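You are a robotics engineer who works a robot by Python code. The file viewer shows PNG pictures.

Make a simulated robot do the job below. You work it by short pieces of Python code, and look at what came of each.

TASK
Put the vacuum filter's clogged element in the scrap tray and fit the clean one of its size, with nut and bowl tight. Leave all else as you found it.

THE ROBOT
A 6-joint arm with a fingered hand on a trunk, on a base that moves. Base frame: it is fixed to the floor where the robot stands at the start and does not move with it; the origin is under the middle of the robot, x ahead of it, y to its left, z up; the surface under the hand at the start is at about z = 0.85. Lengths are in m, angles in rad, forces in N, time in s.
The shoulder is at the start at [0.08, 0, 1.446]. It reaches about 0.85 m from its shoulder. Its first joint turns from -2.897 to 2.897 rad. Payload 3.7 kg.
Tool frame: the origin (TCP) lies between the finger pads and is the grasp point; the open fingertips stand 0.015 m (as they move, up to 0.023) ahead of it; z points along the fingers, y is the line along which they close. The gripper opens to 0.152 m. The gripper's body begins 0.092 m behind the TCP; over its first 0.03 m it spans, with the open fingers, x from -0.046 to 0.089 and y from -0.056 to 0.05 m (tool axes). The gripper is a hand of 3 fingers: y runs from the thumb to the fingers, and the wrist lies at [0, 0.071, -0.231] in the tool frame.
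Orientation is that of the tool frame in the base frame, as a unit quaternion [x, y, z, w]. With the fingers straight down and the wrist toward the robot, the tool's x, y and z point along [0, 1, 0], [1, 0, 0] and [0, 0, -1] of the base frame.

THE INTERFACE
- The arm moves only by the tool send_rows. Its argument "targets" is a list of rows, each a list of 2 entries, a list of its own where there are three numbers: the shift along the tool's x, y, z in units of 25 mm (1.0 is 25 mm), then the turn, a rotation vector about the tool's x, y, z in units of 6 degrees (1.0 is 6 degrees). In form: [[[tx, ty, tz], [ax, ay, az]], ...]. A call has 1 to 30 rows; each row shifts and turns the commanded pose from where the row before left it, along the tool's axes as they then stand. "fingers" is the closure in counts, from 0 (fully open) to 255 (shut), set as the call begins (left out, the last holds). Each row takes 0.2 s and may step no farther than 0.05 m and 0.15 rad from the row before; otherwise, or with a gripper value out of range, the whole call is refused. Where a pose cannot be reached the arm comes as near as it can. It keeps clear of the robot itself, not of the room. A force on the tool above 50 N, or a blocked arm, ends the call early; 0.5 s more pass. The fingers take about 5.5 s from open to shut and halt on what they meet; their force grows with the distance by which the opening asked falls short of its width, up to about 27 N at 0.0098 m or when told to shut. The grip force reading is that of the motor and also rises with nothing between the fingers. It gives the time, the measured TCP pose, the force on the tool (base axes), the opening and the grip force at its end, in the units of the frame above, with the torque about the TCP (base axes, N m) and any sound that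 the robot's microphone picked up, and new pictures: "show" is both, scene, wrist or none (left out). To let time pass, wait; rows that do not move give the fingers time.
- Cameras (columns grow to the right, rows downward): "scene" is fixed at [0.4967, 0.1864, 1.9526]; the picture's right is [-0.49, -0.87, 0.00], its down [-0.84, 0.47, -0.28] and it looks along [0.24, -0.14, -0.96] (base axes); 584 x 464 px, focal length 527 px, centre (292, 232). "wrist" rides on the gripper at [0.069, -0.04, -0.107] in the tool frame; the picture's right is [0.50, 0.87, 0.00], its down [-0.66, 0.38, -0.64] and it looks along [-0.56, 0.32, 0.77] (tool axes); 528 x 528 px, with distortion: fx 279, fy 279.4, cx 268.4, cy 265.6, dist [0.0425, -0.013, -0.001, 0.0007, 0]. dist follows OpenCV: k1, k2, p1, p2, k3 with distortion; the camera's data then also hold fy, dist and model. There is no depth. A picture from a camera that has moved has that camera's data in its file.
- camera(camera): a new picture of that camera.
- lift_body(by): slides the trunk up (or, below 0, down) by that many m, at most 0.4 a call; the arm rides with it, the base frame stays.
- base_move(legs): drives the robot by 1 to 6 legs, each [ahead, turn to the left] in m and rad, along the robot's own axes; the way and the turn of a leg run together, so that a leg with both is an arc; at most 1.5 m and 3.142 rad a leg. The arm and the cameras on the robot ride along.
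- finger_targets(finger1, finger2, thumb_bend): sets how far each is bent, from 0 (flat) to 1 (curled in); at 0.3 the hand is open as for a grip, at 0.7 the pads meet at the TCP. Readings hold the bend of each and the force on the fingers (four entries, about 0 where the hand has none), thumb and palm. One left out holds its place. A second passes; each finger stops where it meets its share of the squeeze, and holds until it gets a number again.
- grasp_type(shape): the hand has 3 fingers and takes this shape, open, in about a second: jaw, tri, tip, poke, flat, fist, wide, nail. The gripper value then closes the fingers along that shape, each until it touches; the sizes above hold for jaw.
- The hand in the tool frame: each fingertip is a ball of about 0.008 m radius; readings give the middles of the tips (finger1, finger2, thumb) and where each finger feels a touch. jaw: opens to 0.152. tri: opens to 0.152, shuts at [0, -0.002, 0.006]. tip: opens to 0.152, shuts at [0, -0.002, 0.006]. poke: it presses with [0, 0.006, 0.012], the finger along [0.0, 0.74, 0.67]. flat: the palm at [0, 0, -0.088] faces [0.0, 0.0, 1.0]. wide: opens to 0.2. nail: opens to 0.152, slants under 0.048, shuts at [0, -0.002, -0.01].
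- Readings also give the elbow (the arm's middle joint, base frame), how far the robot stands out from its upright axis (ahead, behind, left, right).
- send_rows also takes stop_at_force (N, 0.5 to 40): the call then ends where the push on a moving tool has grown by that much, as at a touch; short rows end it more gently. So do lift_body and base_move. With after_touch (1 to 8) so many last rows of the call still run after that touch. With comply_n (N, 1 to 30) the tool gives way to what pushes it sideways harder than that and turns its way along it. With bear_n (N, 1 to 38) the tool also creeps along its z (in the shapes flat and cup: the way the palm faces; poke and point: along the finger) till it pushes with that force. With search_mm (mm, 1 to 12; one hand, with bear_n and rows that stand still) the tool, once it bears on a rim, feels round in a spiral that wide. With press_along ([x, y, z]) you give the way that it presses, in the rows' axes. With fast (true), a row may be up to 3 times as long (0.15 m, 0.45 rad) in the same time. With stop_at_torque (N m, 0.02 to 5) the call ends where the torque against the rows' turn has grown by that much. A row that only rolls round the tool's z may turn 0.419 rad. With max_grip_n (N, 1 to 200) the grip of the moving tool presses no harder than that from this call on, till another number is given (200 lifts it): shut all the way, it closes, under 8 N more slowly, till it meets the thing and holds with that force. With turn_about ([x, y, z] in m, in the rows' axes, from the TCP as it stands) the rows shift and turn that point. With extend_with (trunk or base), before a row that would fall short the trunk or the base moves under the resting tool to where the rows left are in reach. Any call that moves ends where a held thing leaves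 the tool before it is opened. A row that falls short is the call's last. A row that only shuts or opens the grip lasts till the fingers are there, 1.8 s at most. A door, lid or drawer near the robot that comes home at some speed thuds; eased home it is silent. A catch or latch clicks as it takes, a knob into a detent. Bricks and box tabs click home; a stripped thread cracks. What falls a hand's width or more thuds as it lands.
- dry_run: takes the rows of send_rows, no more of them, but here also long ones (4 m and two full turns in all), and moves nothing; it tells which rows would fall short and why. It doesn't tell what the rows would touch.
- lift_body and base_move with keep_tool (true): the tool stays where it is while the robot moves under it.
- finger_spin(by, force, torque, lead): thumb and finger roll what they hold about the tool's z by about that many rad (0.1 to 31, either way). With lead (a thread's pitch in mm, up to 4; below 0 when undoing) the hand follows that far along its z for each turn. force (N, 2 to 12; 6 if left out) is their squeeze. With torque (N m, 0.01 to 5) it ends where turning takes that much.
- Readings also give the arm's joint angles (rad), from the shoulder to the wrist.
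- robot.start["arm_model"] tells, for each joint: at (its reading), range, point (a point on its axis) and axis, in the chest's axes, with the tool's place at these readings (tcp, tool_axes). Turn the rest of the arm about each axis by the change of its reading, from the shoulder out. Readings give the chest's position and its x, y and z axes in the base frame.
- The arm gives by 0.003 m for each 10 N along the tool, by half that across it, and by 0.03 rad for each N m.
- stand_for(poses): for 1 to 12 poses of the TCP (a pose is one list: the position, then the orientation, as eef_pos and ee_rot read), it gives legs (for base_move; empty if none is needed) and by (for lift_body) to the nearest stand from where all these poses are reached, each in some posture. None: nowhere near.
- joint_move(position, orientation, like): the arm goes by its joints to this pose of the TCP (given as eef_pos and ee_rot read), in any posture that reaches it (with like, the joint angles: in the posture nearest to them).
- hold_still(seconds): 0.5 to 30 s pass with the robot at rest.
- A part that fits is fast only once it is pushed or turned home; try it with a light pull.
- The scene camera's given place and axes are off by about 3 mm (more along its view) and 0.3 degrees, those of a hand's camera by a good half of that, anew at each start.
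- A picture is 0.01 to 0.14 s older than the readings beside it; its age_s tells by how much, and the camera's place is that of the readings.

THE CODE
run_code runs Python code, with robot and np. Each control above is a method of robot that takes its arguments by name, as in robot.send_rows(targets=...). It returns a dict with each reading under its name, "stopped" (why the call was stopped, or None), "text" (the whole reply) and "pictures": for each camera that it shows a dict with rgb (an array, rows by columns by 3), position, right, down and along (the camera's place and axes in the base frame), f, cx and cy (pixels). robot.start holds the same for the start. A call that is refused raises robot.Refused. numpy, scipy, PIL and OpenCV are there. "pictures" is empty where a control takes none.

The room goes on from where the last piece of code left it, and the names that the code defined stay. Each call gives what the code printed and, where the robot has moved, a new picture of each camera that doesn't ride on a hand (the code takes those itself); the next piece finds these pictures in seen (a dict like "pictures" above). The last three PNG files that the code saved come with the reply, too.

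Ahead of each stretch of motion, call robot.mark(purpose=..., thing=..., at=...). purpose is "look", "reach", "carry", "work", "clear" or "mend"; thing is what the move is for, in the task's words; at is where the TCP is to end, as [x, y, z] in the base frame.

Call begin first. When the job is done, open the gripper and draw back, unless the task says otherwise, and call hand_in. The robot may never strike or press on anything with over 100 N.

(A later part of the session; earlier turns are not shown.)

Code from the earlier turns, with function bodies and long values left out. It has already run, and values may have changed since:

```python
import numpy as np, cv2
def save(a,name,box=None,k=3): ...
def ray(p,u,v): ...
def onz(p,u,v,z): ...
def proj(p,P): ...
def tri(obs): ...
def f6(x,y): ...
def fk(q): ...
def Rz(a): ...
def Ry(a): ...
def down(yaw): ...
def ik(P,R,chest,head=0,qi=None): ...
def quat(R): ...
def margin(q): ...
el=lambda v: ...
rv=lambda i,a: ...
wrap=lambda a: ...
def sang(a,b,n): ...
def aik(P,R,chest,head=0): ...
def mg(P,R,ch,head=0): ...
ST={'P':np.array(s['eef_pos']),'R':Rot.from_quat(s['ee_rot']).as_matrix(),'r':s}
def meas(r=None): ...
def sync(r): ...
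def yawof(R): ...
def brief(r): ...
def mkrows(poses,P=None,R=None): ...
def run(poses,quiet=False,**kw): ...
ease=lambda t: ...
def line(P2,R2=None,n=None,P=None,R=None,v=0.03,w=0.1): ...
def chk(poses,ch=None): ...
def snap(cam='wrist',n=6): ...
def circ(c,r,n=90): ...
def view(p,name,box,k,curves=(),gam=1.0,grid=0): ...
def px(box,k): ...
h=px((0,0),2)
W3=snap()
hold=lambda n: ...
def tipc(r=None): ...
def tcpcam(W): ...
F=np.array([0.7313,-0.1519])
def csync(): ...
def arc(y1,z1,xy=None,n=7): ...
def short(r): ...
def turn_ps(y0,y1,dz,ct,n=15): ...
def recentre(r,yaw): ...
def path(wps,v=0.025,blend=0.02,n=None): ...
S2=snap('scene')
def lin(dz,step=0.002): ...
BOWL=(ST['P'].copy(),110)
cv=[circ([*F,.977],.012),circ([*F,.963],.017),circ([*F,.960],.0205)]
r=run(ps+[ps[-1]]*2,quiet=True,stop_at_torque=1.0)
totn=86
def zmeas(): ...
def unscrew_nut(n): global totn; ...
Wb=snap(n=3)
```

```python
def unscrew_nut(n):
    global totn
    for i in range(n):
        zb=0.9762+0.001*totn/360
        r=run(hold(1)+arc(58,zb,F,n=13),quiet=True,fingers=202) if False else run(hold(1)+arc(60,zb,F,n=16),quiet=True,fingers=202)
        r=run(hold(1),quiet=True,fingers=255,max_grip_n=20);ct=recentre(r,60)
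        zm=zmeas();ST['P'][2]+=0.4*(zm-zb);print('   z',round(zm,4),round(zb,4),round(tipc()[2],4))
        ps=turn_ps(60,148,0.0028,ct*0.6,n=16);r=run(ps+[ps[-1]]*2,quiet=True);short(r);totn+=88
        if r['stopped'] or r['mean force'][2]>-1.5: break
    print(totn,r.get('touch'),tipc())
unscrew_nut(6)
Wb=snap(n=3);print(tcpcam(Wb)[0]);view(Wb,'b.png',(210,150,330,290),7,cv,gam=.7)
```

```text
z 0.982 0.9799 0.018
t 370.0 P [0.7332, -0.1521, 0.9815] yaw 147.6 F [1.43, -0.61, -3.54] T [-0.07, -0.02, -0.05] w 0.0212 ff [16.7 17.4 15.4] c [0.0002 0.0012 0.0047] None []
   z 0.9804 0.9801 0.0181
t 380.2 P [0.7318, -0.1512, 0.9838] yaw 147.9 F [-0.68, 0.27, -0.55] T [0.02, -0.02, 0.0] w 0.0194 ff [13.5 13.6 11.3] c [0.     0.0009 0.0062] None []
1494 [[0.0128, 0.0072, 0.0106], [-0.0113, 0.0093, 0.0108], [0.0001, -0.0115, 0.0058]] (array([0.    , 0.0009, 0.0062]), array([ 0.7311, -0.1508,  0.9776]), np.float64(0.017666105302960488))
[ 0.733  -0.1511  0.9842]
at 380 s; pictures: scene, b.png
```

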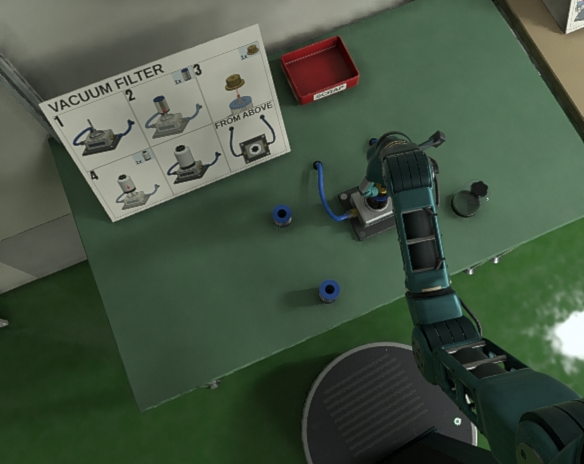

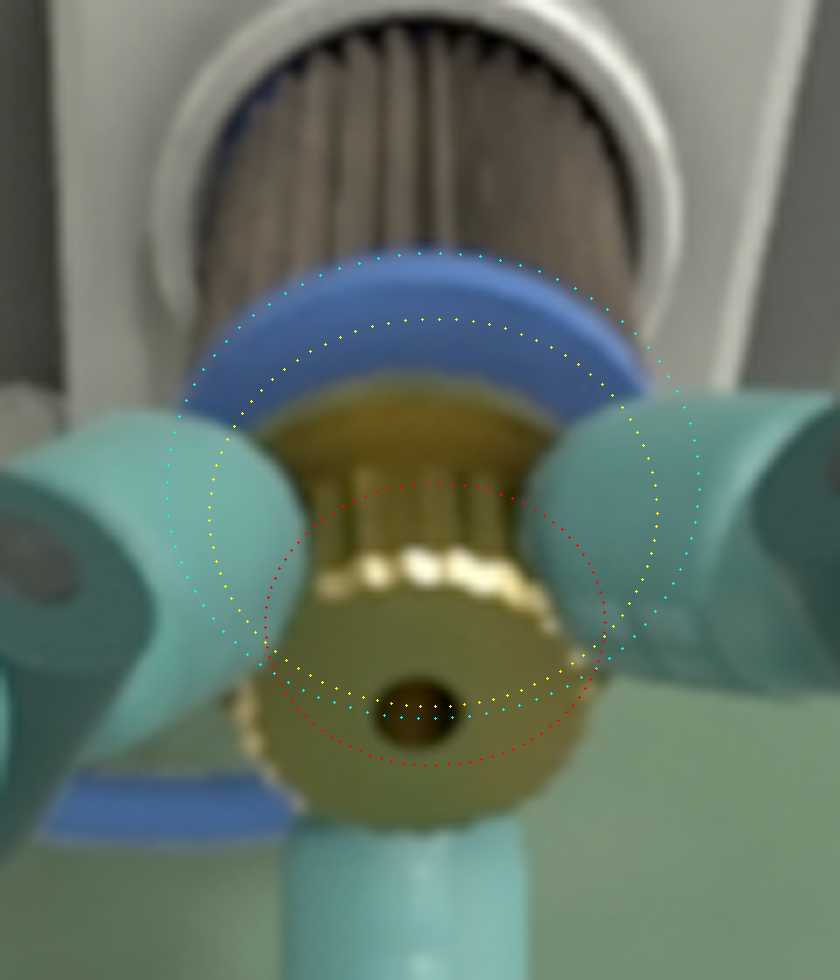

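```python
Wnut=Wb;NP=np.array([0.60,-0.15])
robot.mark(purpose='carry',thing='nut',at=[*NP,0.866])
r=run(line(ST['P']+[0,0,0.022],n=7),quiet=True,stop_at_force=5);short(r)
if not r['stopped']:
    Wn2=snap(n=3);view(Wn2,'b.png',(210,130,330,270),7,cv,gam=.7)
    ps=path([(ST['P']+[-0.005,0,0.015],down(146)),([0.64,-0.15,1.01],down(135)),([*NP,0.94],down(128)),([*NP,0.88],down(125))],v=0.025);chk(ps)
    r=run(ps,quiet=True);short(r)
    if not r['stopped']:
        r=run(lin(-0.02,0.002),stop_at_force=2)
W10=snap();print(tcpcam(W10)[0],tipc());view(W10,'w.png',(0,0,528,528),2);S3=snap('scene');view(S3,'c.png',(330,165,420,245),10,gam=.7)
```

```text
t 382.1 P [0.7328, -0.1516, 1.003] yaw 147.9 F [-0.6, 0.7, -1.4] T [0.0, 0.02, -0.01] w 0.0199 ff [18.3 19.1 17.2] c [0.     0.0015 0.0055] None []
margins [0.09, 0.11, 0.13, 0.15, 0.18, 0.21, 0.25, 0.3, 0.35, 0.4, 0.45, 0.5, 0.53, 0.56, 0.57]
t 385.6 P [0.5995, -0.1475, 0.8799] yaw 124.9 F [0.4, 0.1, -1.6] T [-0.02, 0.0, -0.01] w 0.02 ff [18.8 19.8 15.1] c [0.     0.001  0.0055] None []
t 387.7 P [ 0.6024 -0.1488  0.8686] yaw 124.9 zax [ 0.002  0.001 -1.   ] F [-0.6, -0.2, 1.1] T [-0.02, 0.01, 0.03] w 0.0202 gf 20.2 ff [19.3, 20.4, 0.1, 0.0, 14.4, 0.0] stop stopped in row 8: the force on the tool changed by as much as was asked; the commanded pose now lies on the row's line, as far along as the tool got
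   > touch: [[0.0135, 0.0077, 0.011], [-0.0132, 0.0085, 0.0119], [-0.0011, -0.0118, 0.006]]
   > joints allow a turn about the tool's z of: [1.745, -0.349]
   > stopped in row 8: the force on the tool changed by as much as was asked; the commanded pose now lies on the row's line, as far along as the tool got
[ 0.6021 -0.1475  0.8685] (array([0.    , 0.001 , 0.0055]), array([ 0.6018, -0.148 ,  0.8631]), np.float64(0.017601755589854683))
at 388 s; pictures: scene, b.png, w.png, c.png
```

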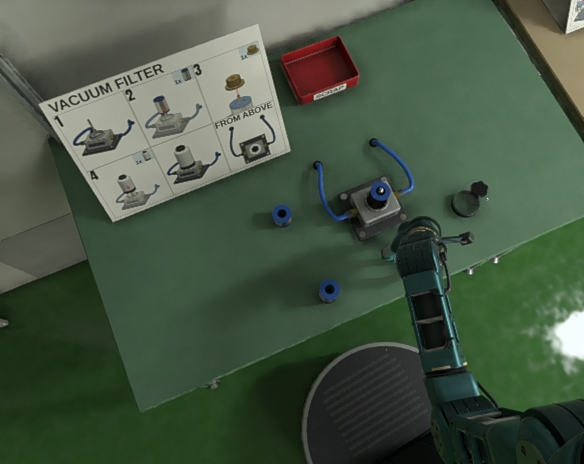

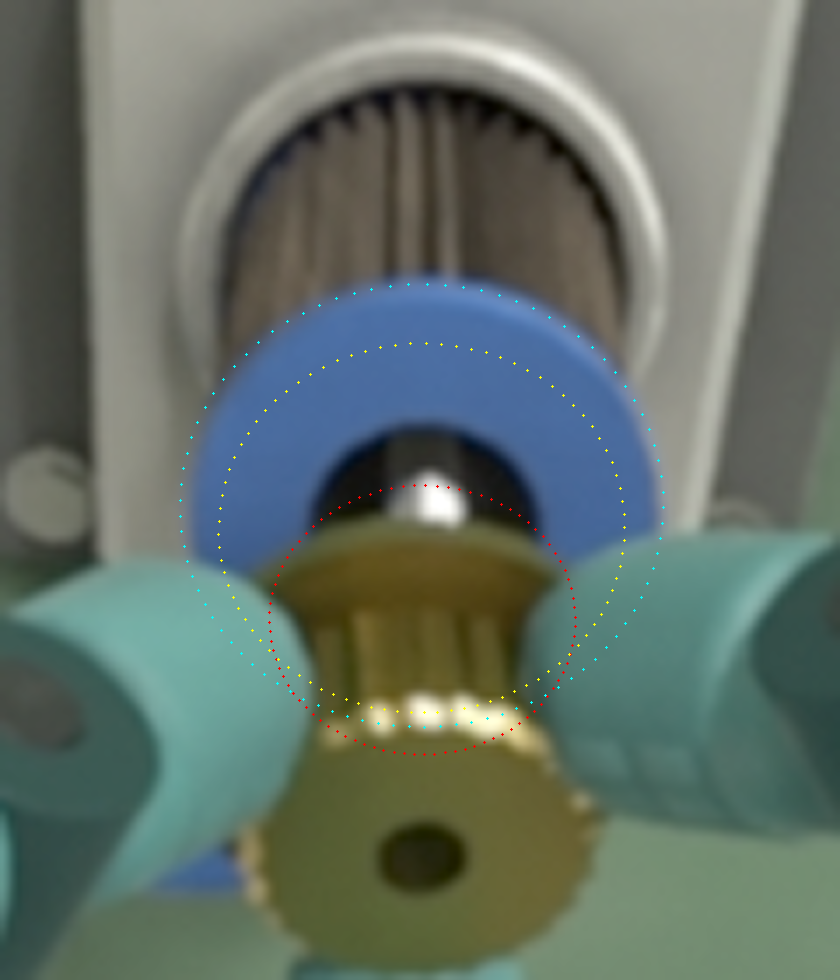

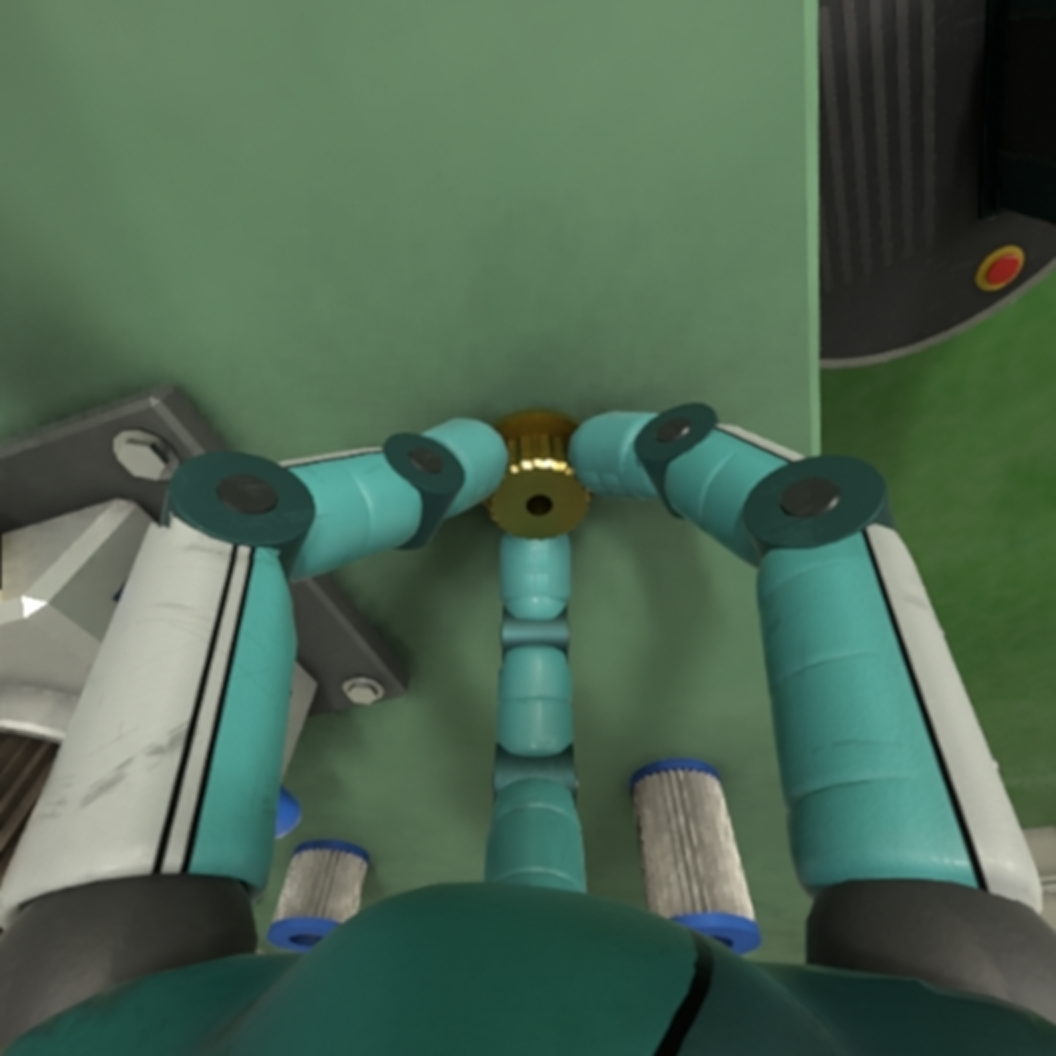

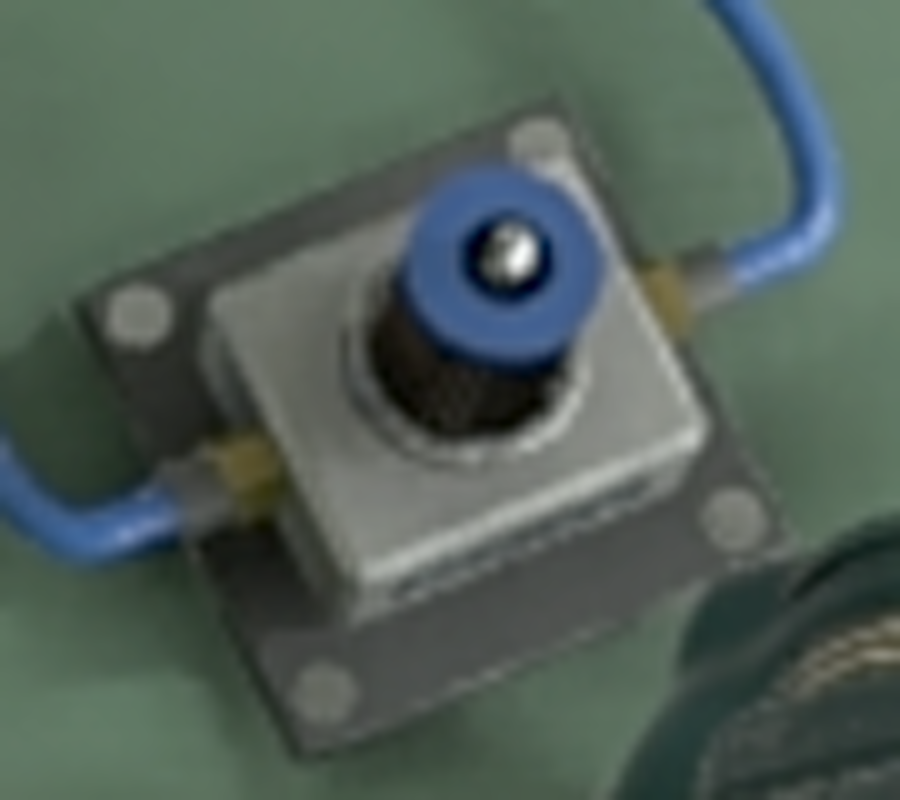

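```python
print('button',tri([(S3,457.5,421.5),(W10,*h(1000,268))]))
for z in (0.2,0.25,0.3): print(z,onz(W10,*h(982,215),z),onz(W10,*h(990,30),z),onz(S2,430,432,z),onz(S2,405,447,z))
view(S2,'a.png',(290,300,584,464),4,gam=.5)
Bc=np.array([0.6185,0.031]);Ac=np.array([0.8085,0.031])
cvb=[circ([*Bc,.852],.02),circ([*Bc,.914],.02),circ([*Ac,.852],.02),circ([*Ac,.893],.02)]
view(W10,'b.png',(125,365,395,490),5,cvb)
print(tri([(S2,300,100),(W3,*h(390,688))]),tri([(S2,281,57),(W3,*h(333,755))]),tri([(S2,301,104),(W3,*h(390,645))]))
view(S2,'c.png',(240,20,380,160),7,[circ([1.07,-.215,.855],.02)],gam=.7)
```

```text
button (array([ 0.314 , -0.0666,  0.6729]), [0.0796, 0.0796])
0.2 [0.1494 0.1475 0.2   ] [ 0.1491 -0.0349  0.2   ] [ 0.1619 -0.1185  0.2   ] [ 0.1637 -0.027   0.2   ]
0.25 [0.1764 0.1238 0.25  ] [ 0.1761 -0.0468  0.25  ] [ 0.1715 -0.1098  0.25  ] [ 0.1732 -0.0209  0.25  ]
0.3 [0.2034 0.1001 0.3   ] [ 0.2031 -0.0588  0.3   ] [ 0.181  -0.1011  0.3   ] [ 0.1827 -0.0148  0.3   ]
(array([ 1.026 , -0.1345,  0.8921]), [0.001, 0.001]) (array([ 1.1461, -0.1521,  0.8895]), [0.0006, 0.0006]) (array([ 1.0362, -0.1426,  0.8487]), [0.0008, 0.0008])
at 388 s; pictures: a.png, b.png, c.png
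```

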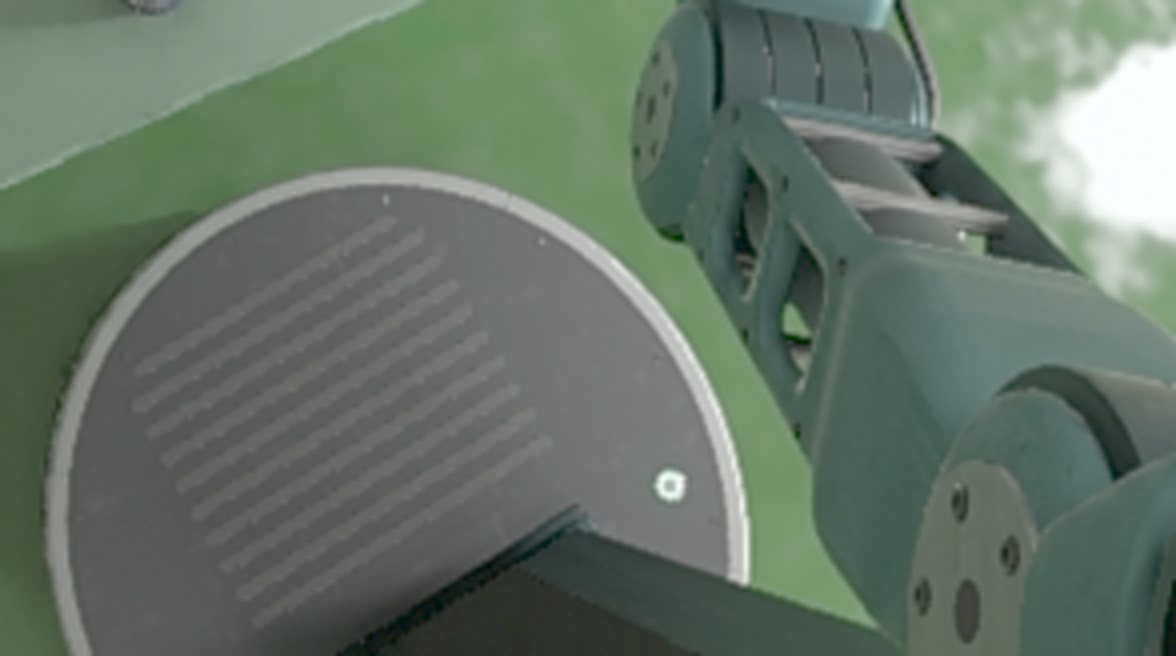

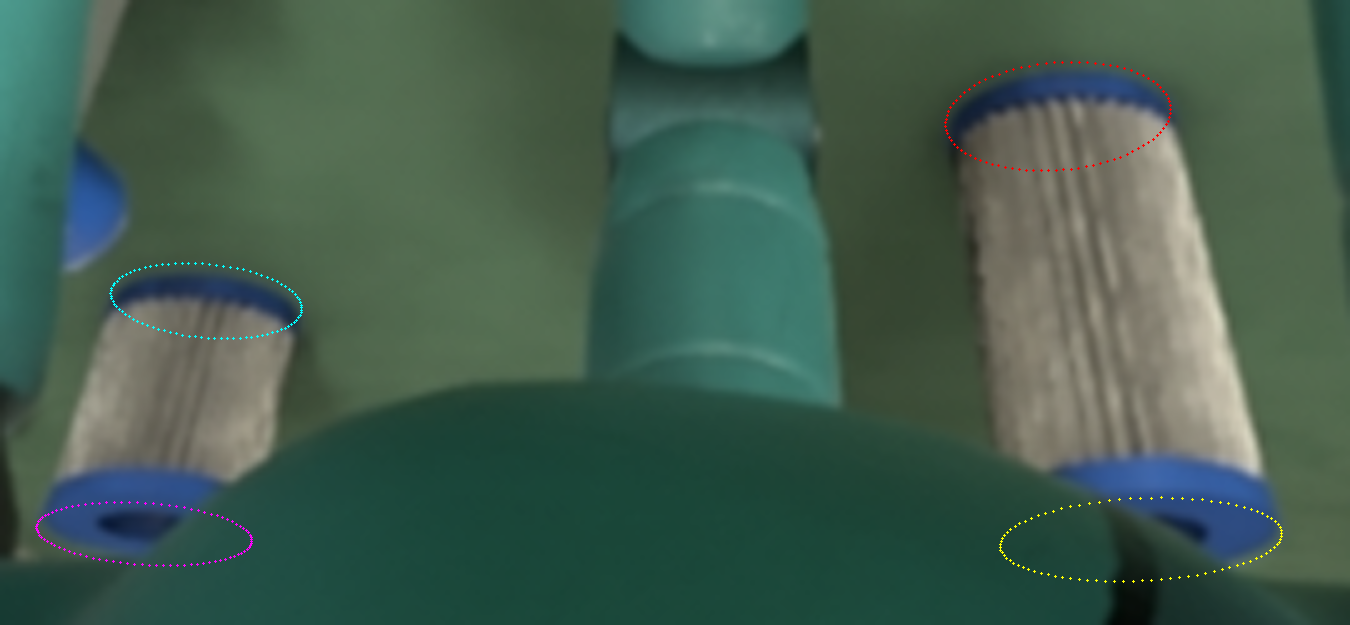

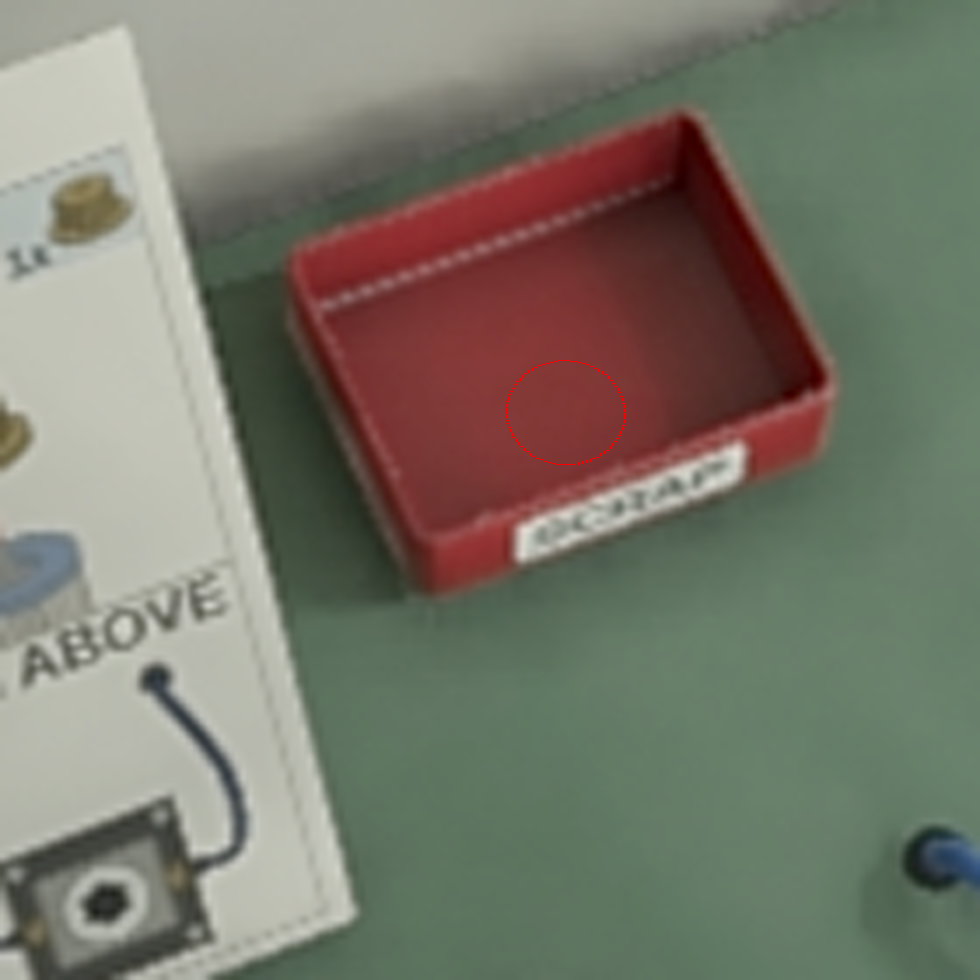

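```python
o,d=ray(S2,257,24);nn=np.array([0.109,1,0]);print('card corner',o+d*((np.array([0.942,-0.06,0])-o)@nn)/(d@nn))
csync();NUT=(ST['P'].copy(),125);print(NUT)
robot.mark(purpose='clear',thing='nut',at=[0.602,-0.148,0.92])
r=run(hold(1),quiet=True,fingers=195)
robot.mark(purpose='reach',thing='clogged element',at=[*F,0.954])
ps=path([(ST['P']+[0,0,0.07],down(125)),([0.65,-0.15,1.015],down(128)),([*F,1.02],down(132)),([*F,0.985],down(132))],v=0.025,blend=0.018);chk(ps)
r=run(ps,quiet=True,fingers=158);short(r)
W11=csync();print(ST['P']);view(W11,'a.png',(210,130,330,270),7,cv,gam=.7)
r=run(line([*F,0.953],down(132),n=6),quiet=True);short(r)
r=run(hold(3),quiet=True,fingers=255,max_grip_n=18);short(r);print(r.get('touch'),tipc())
W12=snap();view(W12,'w.png',(0,0,528,528),2)
```

```text
card corner [ 1.095  -0.0767  1.111 ]
(array([ 0.6022, -0.1479,  0.8685]), 125)
margins [0.6, 0.58, 0.56, 0.53, 0.5, 0.47, 0.44, 0.4, 0.37, 0.36, 0.36, 0.37, 0.37, 0.38, 0.4, 0.41, 0.41]
t 392.9 P [0.731, -0.153, 0.9824] yaw 131.9 F [0.7, 0.6, 0.5] T [-0.02, -0.01, 0.03] w 0.0577 ff [0. 0. 0.] c [-0.0009  0.0002  0.0063] None []
[ 0.73   -0.153   0.9825]
t 394.5 P [0.7312, -0.1499, 0.9526] yaw 131.8 F [-0.4, -1.1, 1.2] T [0.0, -0.02, -0.02] w 0.0577 ff [0.1 0.  0. ] c [-0.0009  0.0002  0.0063] None []
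t 396.5 P [0.7313, -0.1499, 0.9528] yaw 131.8 F [-0.02, -0.04, 0.17] T [-0.01, -0.03, 0.01] w 0.0352 ff [11.1 12.  12. ] c [0.0005 0.0002 0.0056] None []
[[0.0183, 0.0098, 0.0051], [-0.0164, 0.0088, 0.005], [0.0001, -0.0186, 0.0057]] (array([0.0005, 0.0002, 0.0056]), array([ 0.7308, -0.1501,  0.9472]), np.float64(0.0250271278522564))
at 397 s; pictures: scene, a.png, w.png
```

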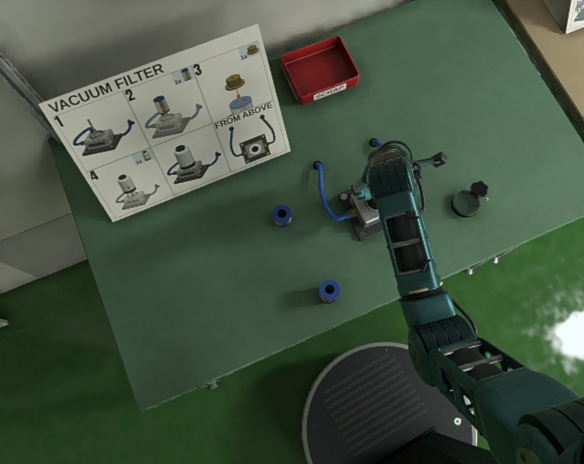

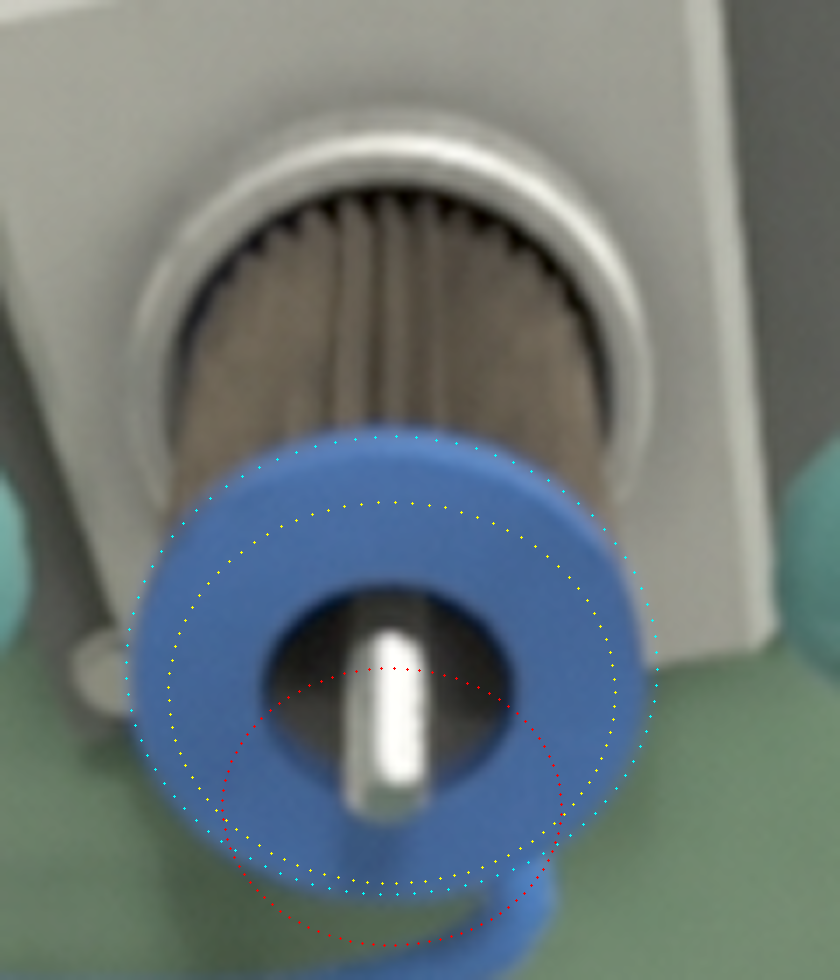

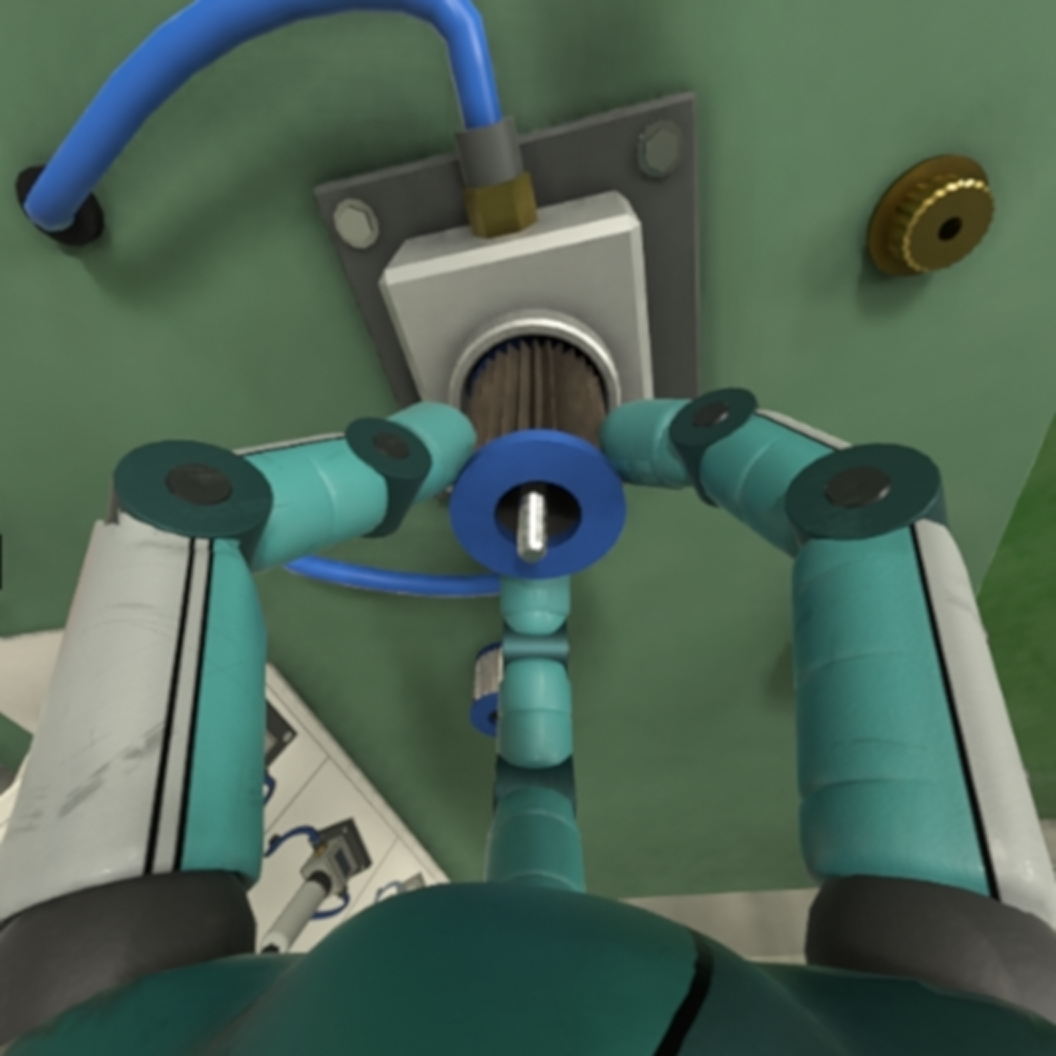

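```python
robot.mark(purpose='carry',thing='clogged element',at=[1.062,-0.235,0.907])
ST['P']=ST['P']+[0,0.001,0]
r=run(line([*F,0.97],n=6),quiet=True,stop_at_force=14);short(r)
if not r['stopped']:
    ps=path([([*F,1.055],down(132)),([0.812,-0.235,1.02],down(135))],v=0.022,blend=0.014);chk(ps);chk([([0.812,-0.235,0.9],down(135))])
    r=run(ps,quiet=True);short(r)
    print(robot.dry_run(targets=mkrows(line([0.812,-0.235,0.90])))['text'])
W13=snap();view(W13,'w.png',(0,0,528,528),2);S4=snap('scene');view(S4,'c.png',(330,165,420,245),10,gam=.7)
```

```text
t 398.2 P [0.7308, -0.1507, 0.971] yaw 131.8 F [-0.4, 0.3, 0.3] T [-0.02, -0.01, 0.01] w 0.0351 ff [11.2 12.  11.3] c [0.0005 0.0002 0.0056] None []
margins [0.43, 0.42, 0.4, 0.39, 0.36, 0.34, 0.32, 0.31, 0.3, 0.29, 0.28, 0.28, 0.27, 0.27, 0.27]
margins [0.48]
t 401.7 P [0.8128, -0.2349, 1.0211] yaw 135.0 F [0.0, 0.8, -0.1] T [0.01, 0.02, 0.0] w 0.0351 ff [11.3 11.6 11.2] c [0.0005 0.0002 0.0056] None []
every row is in reach
fingertips at the last pose, as now bent (base frame): [[0.788, -0.241, 0.896], [0.819, -0.212, 0.896], [0.83, -0.252, 0.896]]
at 402 s; pictures: scene, w.png, c.png
```

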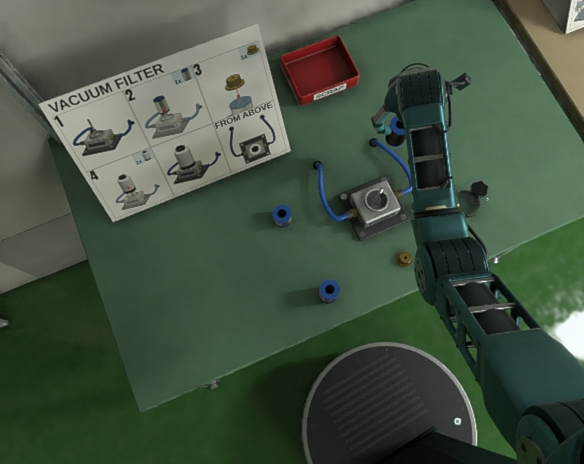

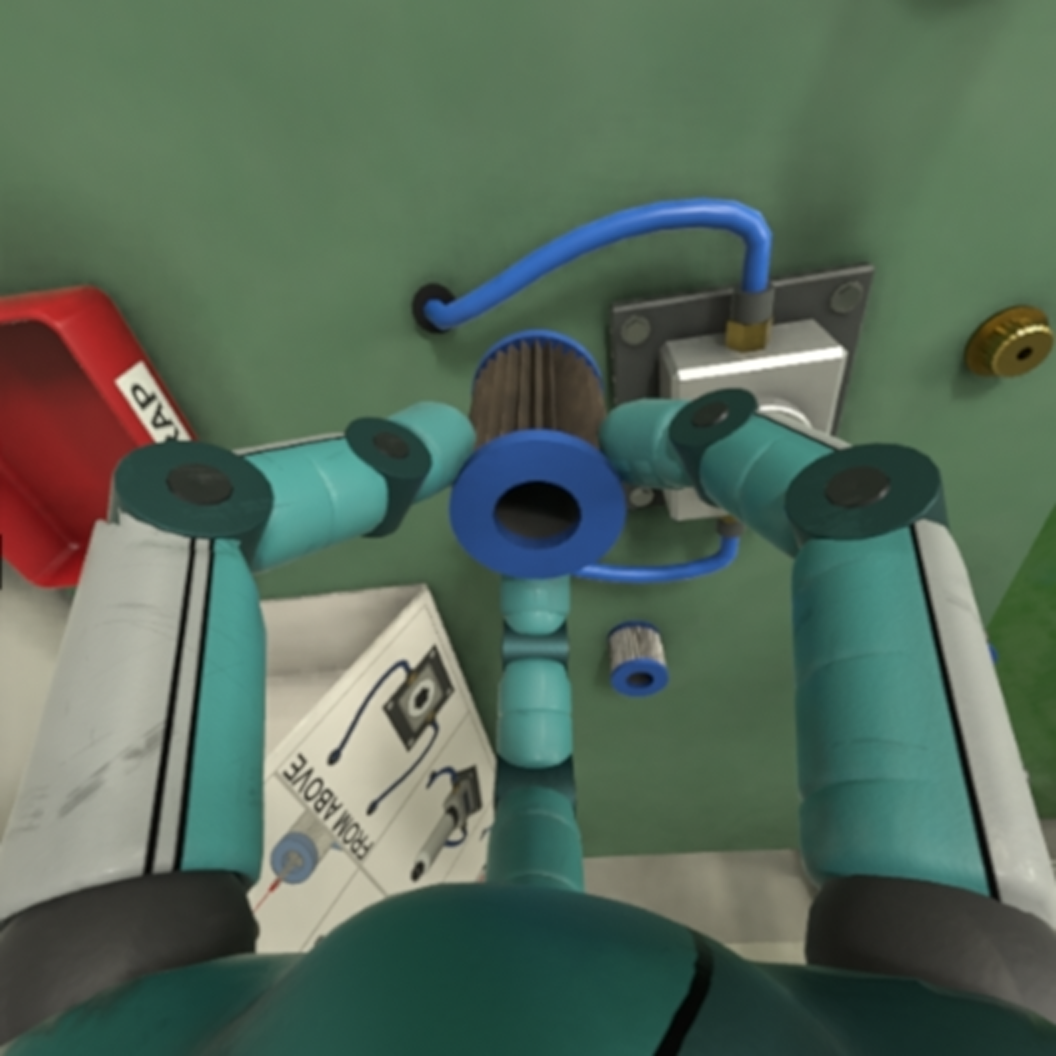

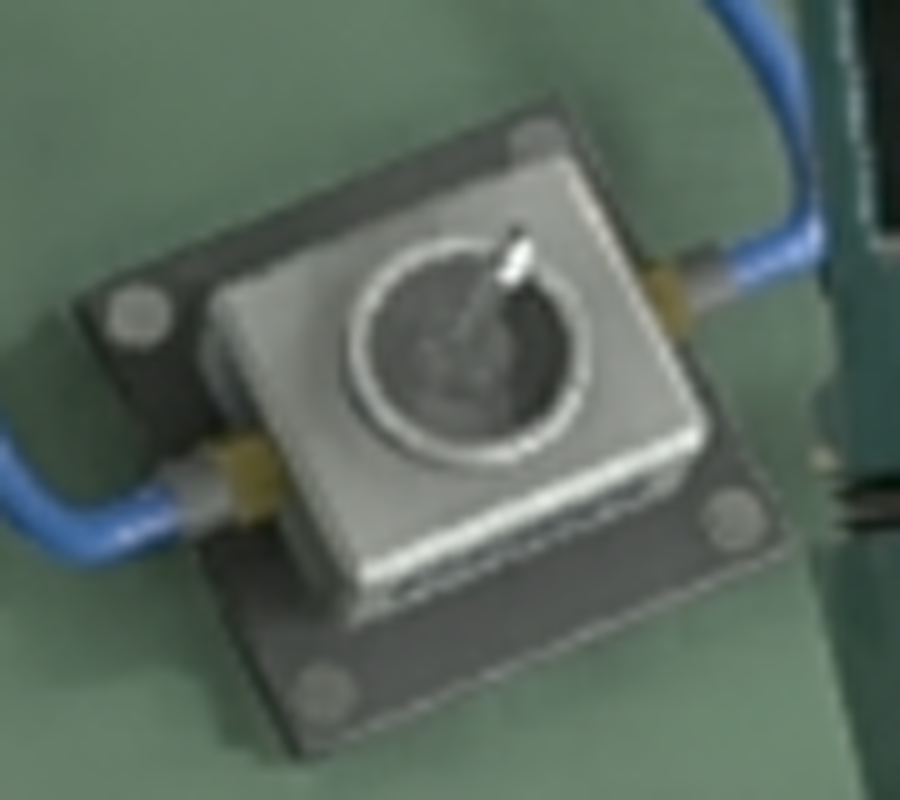

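```python
r=robot.base_move(legs=[[0.25,0]]);sync(r);brief(r);print(r['robot x, y, heading'])
W14=snap();print(tcpcam(W14)[0]);view(W14,'w.png',(0,0,528,528),2,[circ([*tcpcam(W14)[0][:2],.855],.02)])
```

```text
t 404.2 P [ 1.0657 -0.2341  1.0213] yaw 135.0 zax [ 0.007  0.003 -1.   ] F [0.5, 0.7, 0.5] T [0.0, -0.01, 0.0] w 0.0351 gf 12.8 ff [11.5, 11.5, 0.0, 0.1, 11.2, 0.0] stop None
   > touch: [[0.0181, 0.0102, 0.0048], [-0.0157, 0.0092, 0.0053], [0.0002, -0.0184, 0.0055]]
[0.4866, -0.0005, 0.002]
[ 1.065  -0.2337  1.0219]
at 404 s; pictures: scene, w.png
```

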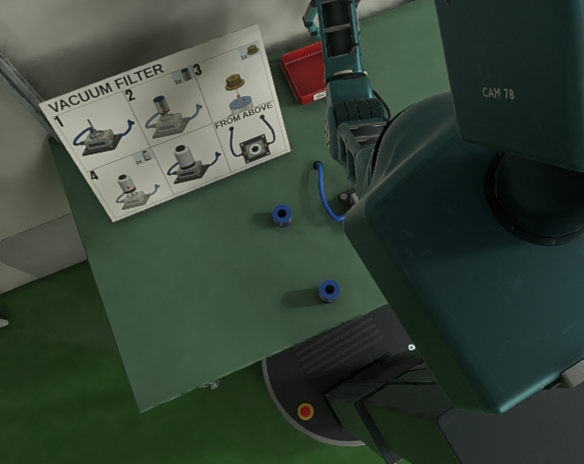

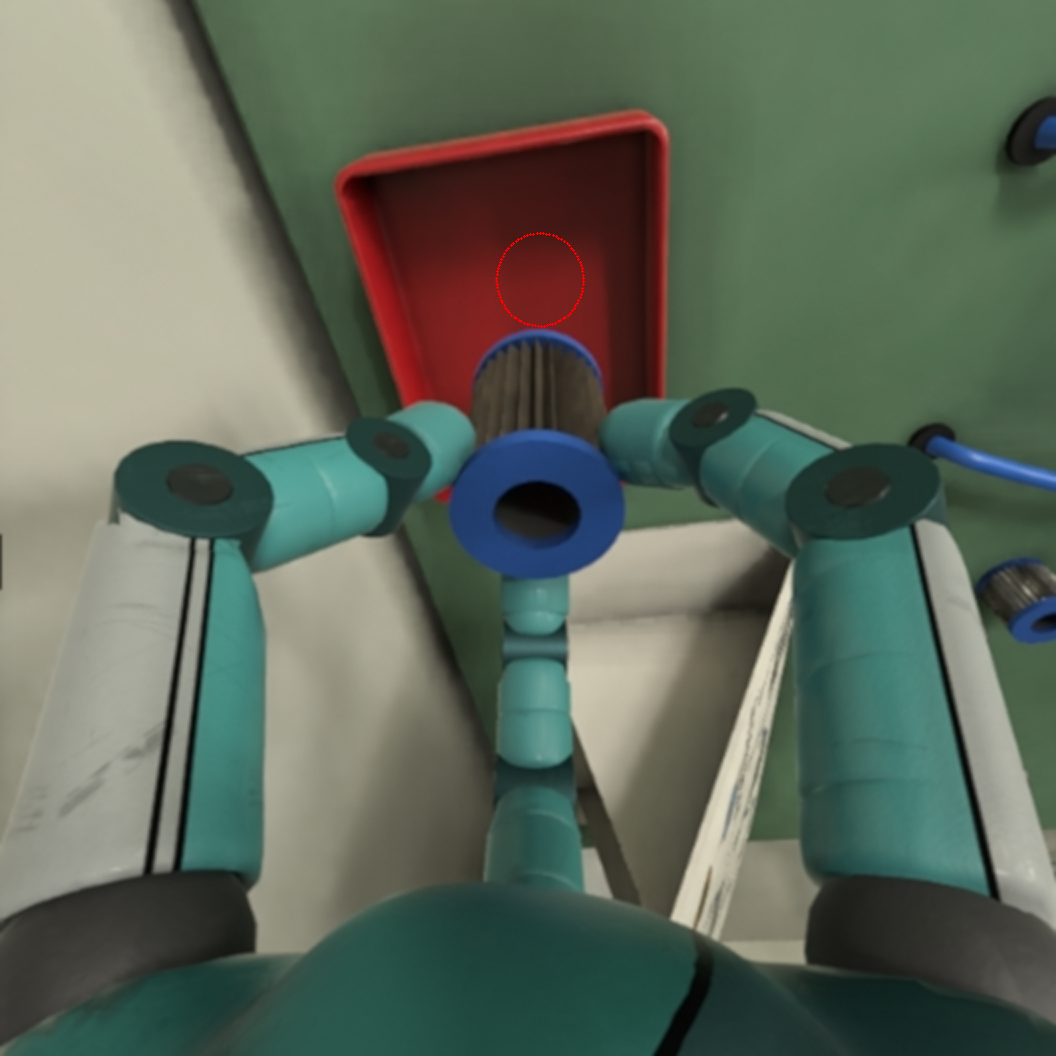

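```python
r=run(line([1.067,-0.232,0.92],down(135),v=0.025),quiet=True);short(r)
r=run(lin(-0.022,0.002),stop_at_force=2)
W15=snap();print(tcpcam(W15)[0]);view(W15,'w.png',(0,0,528,528),2)
```

```text
t 406.1 P [1.0631, -0.2315, 0.919] yaw 134.9 F [0.2, -0.2, -1.7] T [-0.04, 0.01, -0.01] w 0.0349 ff [11.6 11.5 11.1] c [0.0005 0.0002 0.0056] None []
t 408.2 P [ 1.0663 -0.2319  0.9097] yaw 134.9 zax [-0.001 -0.003 -1.   ] F [0.1, 0.8, 0.9] T [0.01, -0.03, 0.0] w 0.0352 gf 14.3 ff [12.7, 13.2, 0.0, 0.1, 12.8, 0.0] stop stopped in row 8: the force on the tool changed by as much as was asked; the commanded pose now lies on the row's line, as far along as the tool got
   > touch: [[0.0181, 0.0099, 0.0046], [-0.016, 0.0089, 0.0061], [-0.0004, -0.019, 0.0061]]
   > joints allow a turn about the tool's z of: [0.349, -0.175]
   > stopped in row 8: the force on the tool changed by as much as was asked; the commanded pose now lies on the row's line, as far along as the tool got
[ 1.0665 -0.2311  0.9099]
at 408 s; pictures: scene, w.png
```

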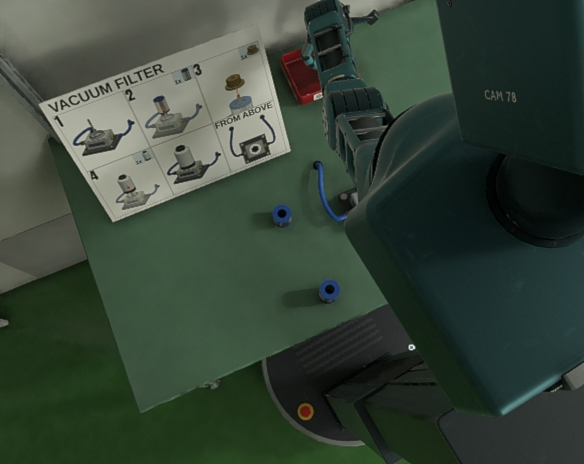

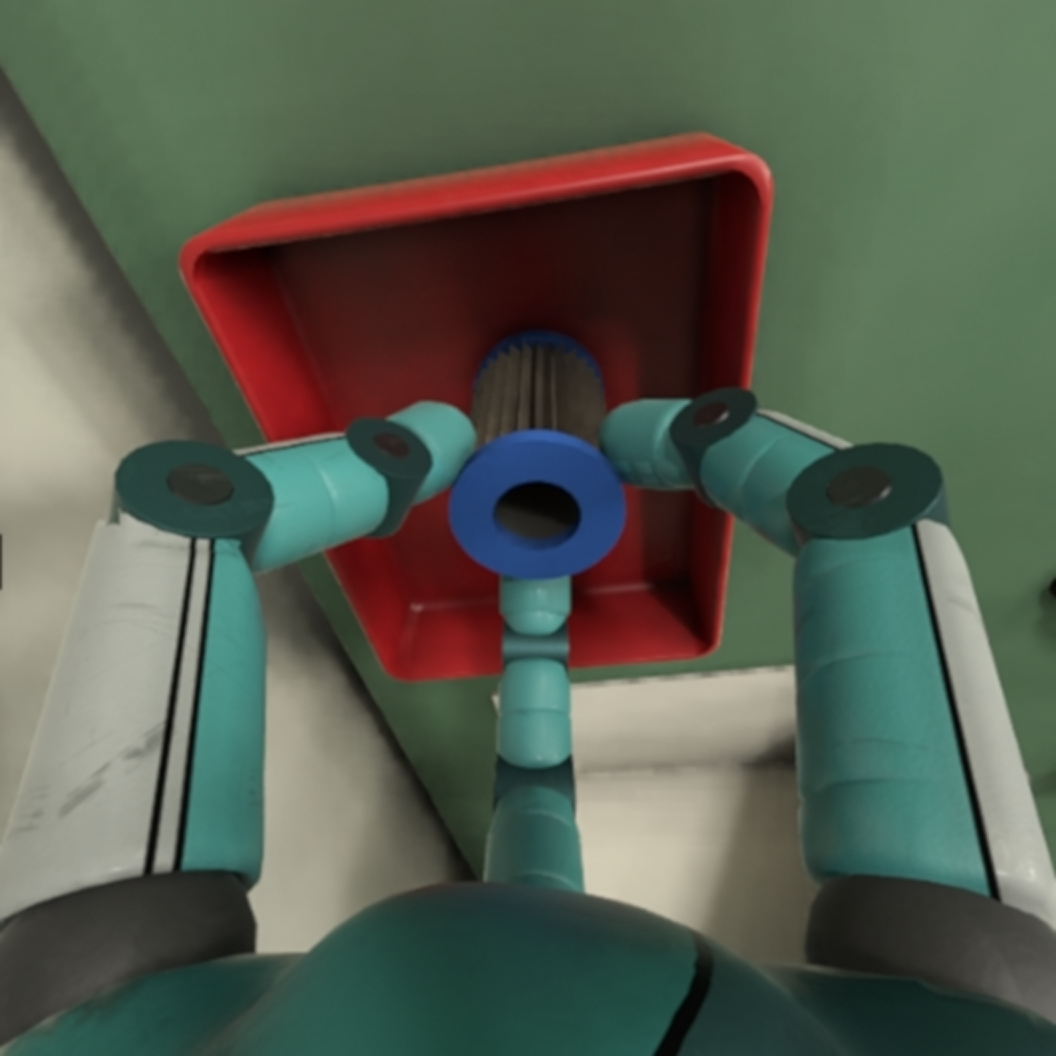

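```python
csync()
robot.mark(purpose='clear',thing='clogged element',at=[1.05,-0.23,1.02])
ps=hold(1)+path([(ST['P']+[0,0,0.05],down(135)),([1.03,-0.215,1.02],down(135))],v=0.025)
r=run(ps,quiet=True,fingers=158);short(r)
for bx in np.arange(0.14,0.24,0.01):
    out=[]
    for z in (0.978,1.005,1.11):
        ok=[y for y in range(-60,160,2) if mg([*F,z],down(y),[bx,0,1.476])>0.04 and aik([*F,z],down(y),np.array([bx,0,1.476]))[1]<0.598]
        lo=ok[-1]
        while lo-2 in ok: lo-=2
        out.append((lo,ok[-1]))
    print(round(bx,2),out,[round(aik(P,down(y),np.array([bx,0,1.476]))[1],3) for P,y in (([.6185,.031,.905],140),(NUT[0],125),(BOWL[0],110))])
```

```text
t 411.4 P [1.029, -0.2155, 1.0184] yaw 134.9 F [0.1, -0.7, -0.2] T [0.02, 0.01, -0.01] w 0.0564 ff [0.  0.1 0. ] c [ 0.     -0.0002  0.0064] None []
0.14 [(78, 154), (66, 154), (70, 152)] [np.float64(0.49), np.float64(0.517), np.float64(0.559)]
0.15 [(70, 154), (58, 154), (74, 152)] [np.float64(0.483), np.float64(0.51), np.float64(0.552)]
0.16 [(60, 154), (50, 154), (76, 150)] [np.float64(0.476), np.float64(0.504), np.float64(0.545)]
0.17 [(52, 154), (40, 152), (80, 150)] [np.float64(0.47), np.float64(0.497), np.float64(0.538)]
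0.18 [(42, 152), (46, 152), (82, 150)] [np.float64(0.463), np.float64(0.491), np.float64(0.531)]
0.19 [(32, 152), (52, 152), (84, 150)] [np.float64(0.457), np.float64(0.485), np.float64(0.525)]
0.2 [(42, 152), (56, 152), (86, 148)] [np.float64(0.45), np.float64(0.479), np.float64(0.518)]
0.21 [(48, 152), (58, 150), (88, 148)] [np.float64(0.444), np.float64(0.473), np.float64(0.512)]
0.22 [(52, 152), (62, 150), (90, 148)] [np.float64(0.438), np.float64(0.468), np.float64(0.505)]
0.23 [(54, 150), (64, 150), (92, 146)] [np.float64(0.432), np.float64(0.462), np.float64(0.499)]
at 411 s; pictures: scene
```

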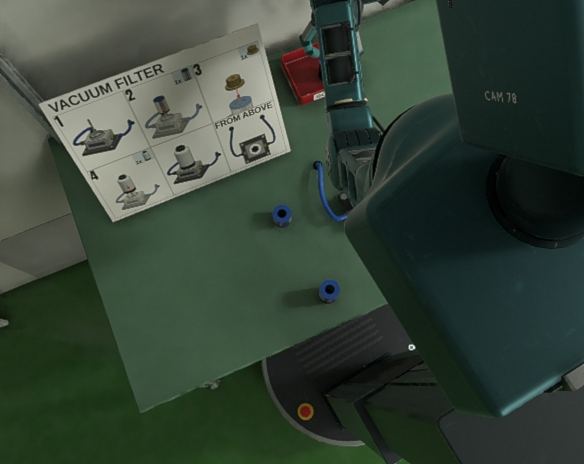

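```python
robot.mark(purpose='reach',thing='clean element (tall)',at=[*Bc,0.905])
r=robot.base_move(legs=[[-0.298,0]]);sync(r);brief(r);print(r['robot x, y, heading'],r['chest position'])
csync()
ps=path([([0.68,-0.10,1.015],down(135)),([*Bc,0.985],down(135)),([*Bc,0.94],down(135))],v=0.028,blend=0.025);chk(ps)
r=run(ps,quiet=True);short(r)
W16=snap();print(tcpcam(W16));cvb=[circ([*Bc,.852],.02),circ([*Bc,.912],.02),circ([*Bc,.912],.0095)]
view(W16,'a.png',(210,130,330,270),7,cvb,gam=.8)
```

```text
t 413.6 P [ 0.7381 -0.2121  1.0174] yaw 135.2 zax [-0.003 -0.003 -1.   ] F [-0.2, 0.0, 0.0] T [-0.01, 0.03, -0.01] w 0.0564 gf 0.0 ff [0.0, 0.1, 0.0, 0.0, 0.0, 0.0] stop None
[0.1949, 0.0009, 0.0] [0.1966, -0.0023, 1.4755]
margins [0.26, 0.27, 0.28, 0.3, 0.33, 0.36, 0.39, 0.44, 0.49, 0.47, 0.45, 0.43, 0.41, 0.42, 0.46, 0.5, 0.53, 0.53]
t 417.5 P [0.6163, 0.0331, 0.939] yaw 135.2 F [0.0, 1.6, -1.4] T [0.01, -0.01, 0.02] w 0.0564 ff [0.1 0.1 0. ] c [ 0.     -0.0002  0.0064] None []
(array([0.6163, 0.0334, 0.94  ]), array([[-0.7042, -0.71  , -0.0012],
       [-0.71  ,  0.7042, -0.0027],
       [ 0.0028, -0.001 , -1.    ]]))
at 418 s; pictures: scene, a.png
```

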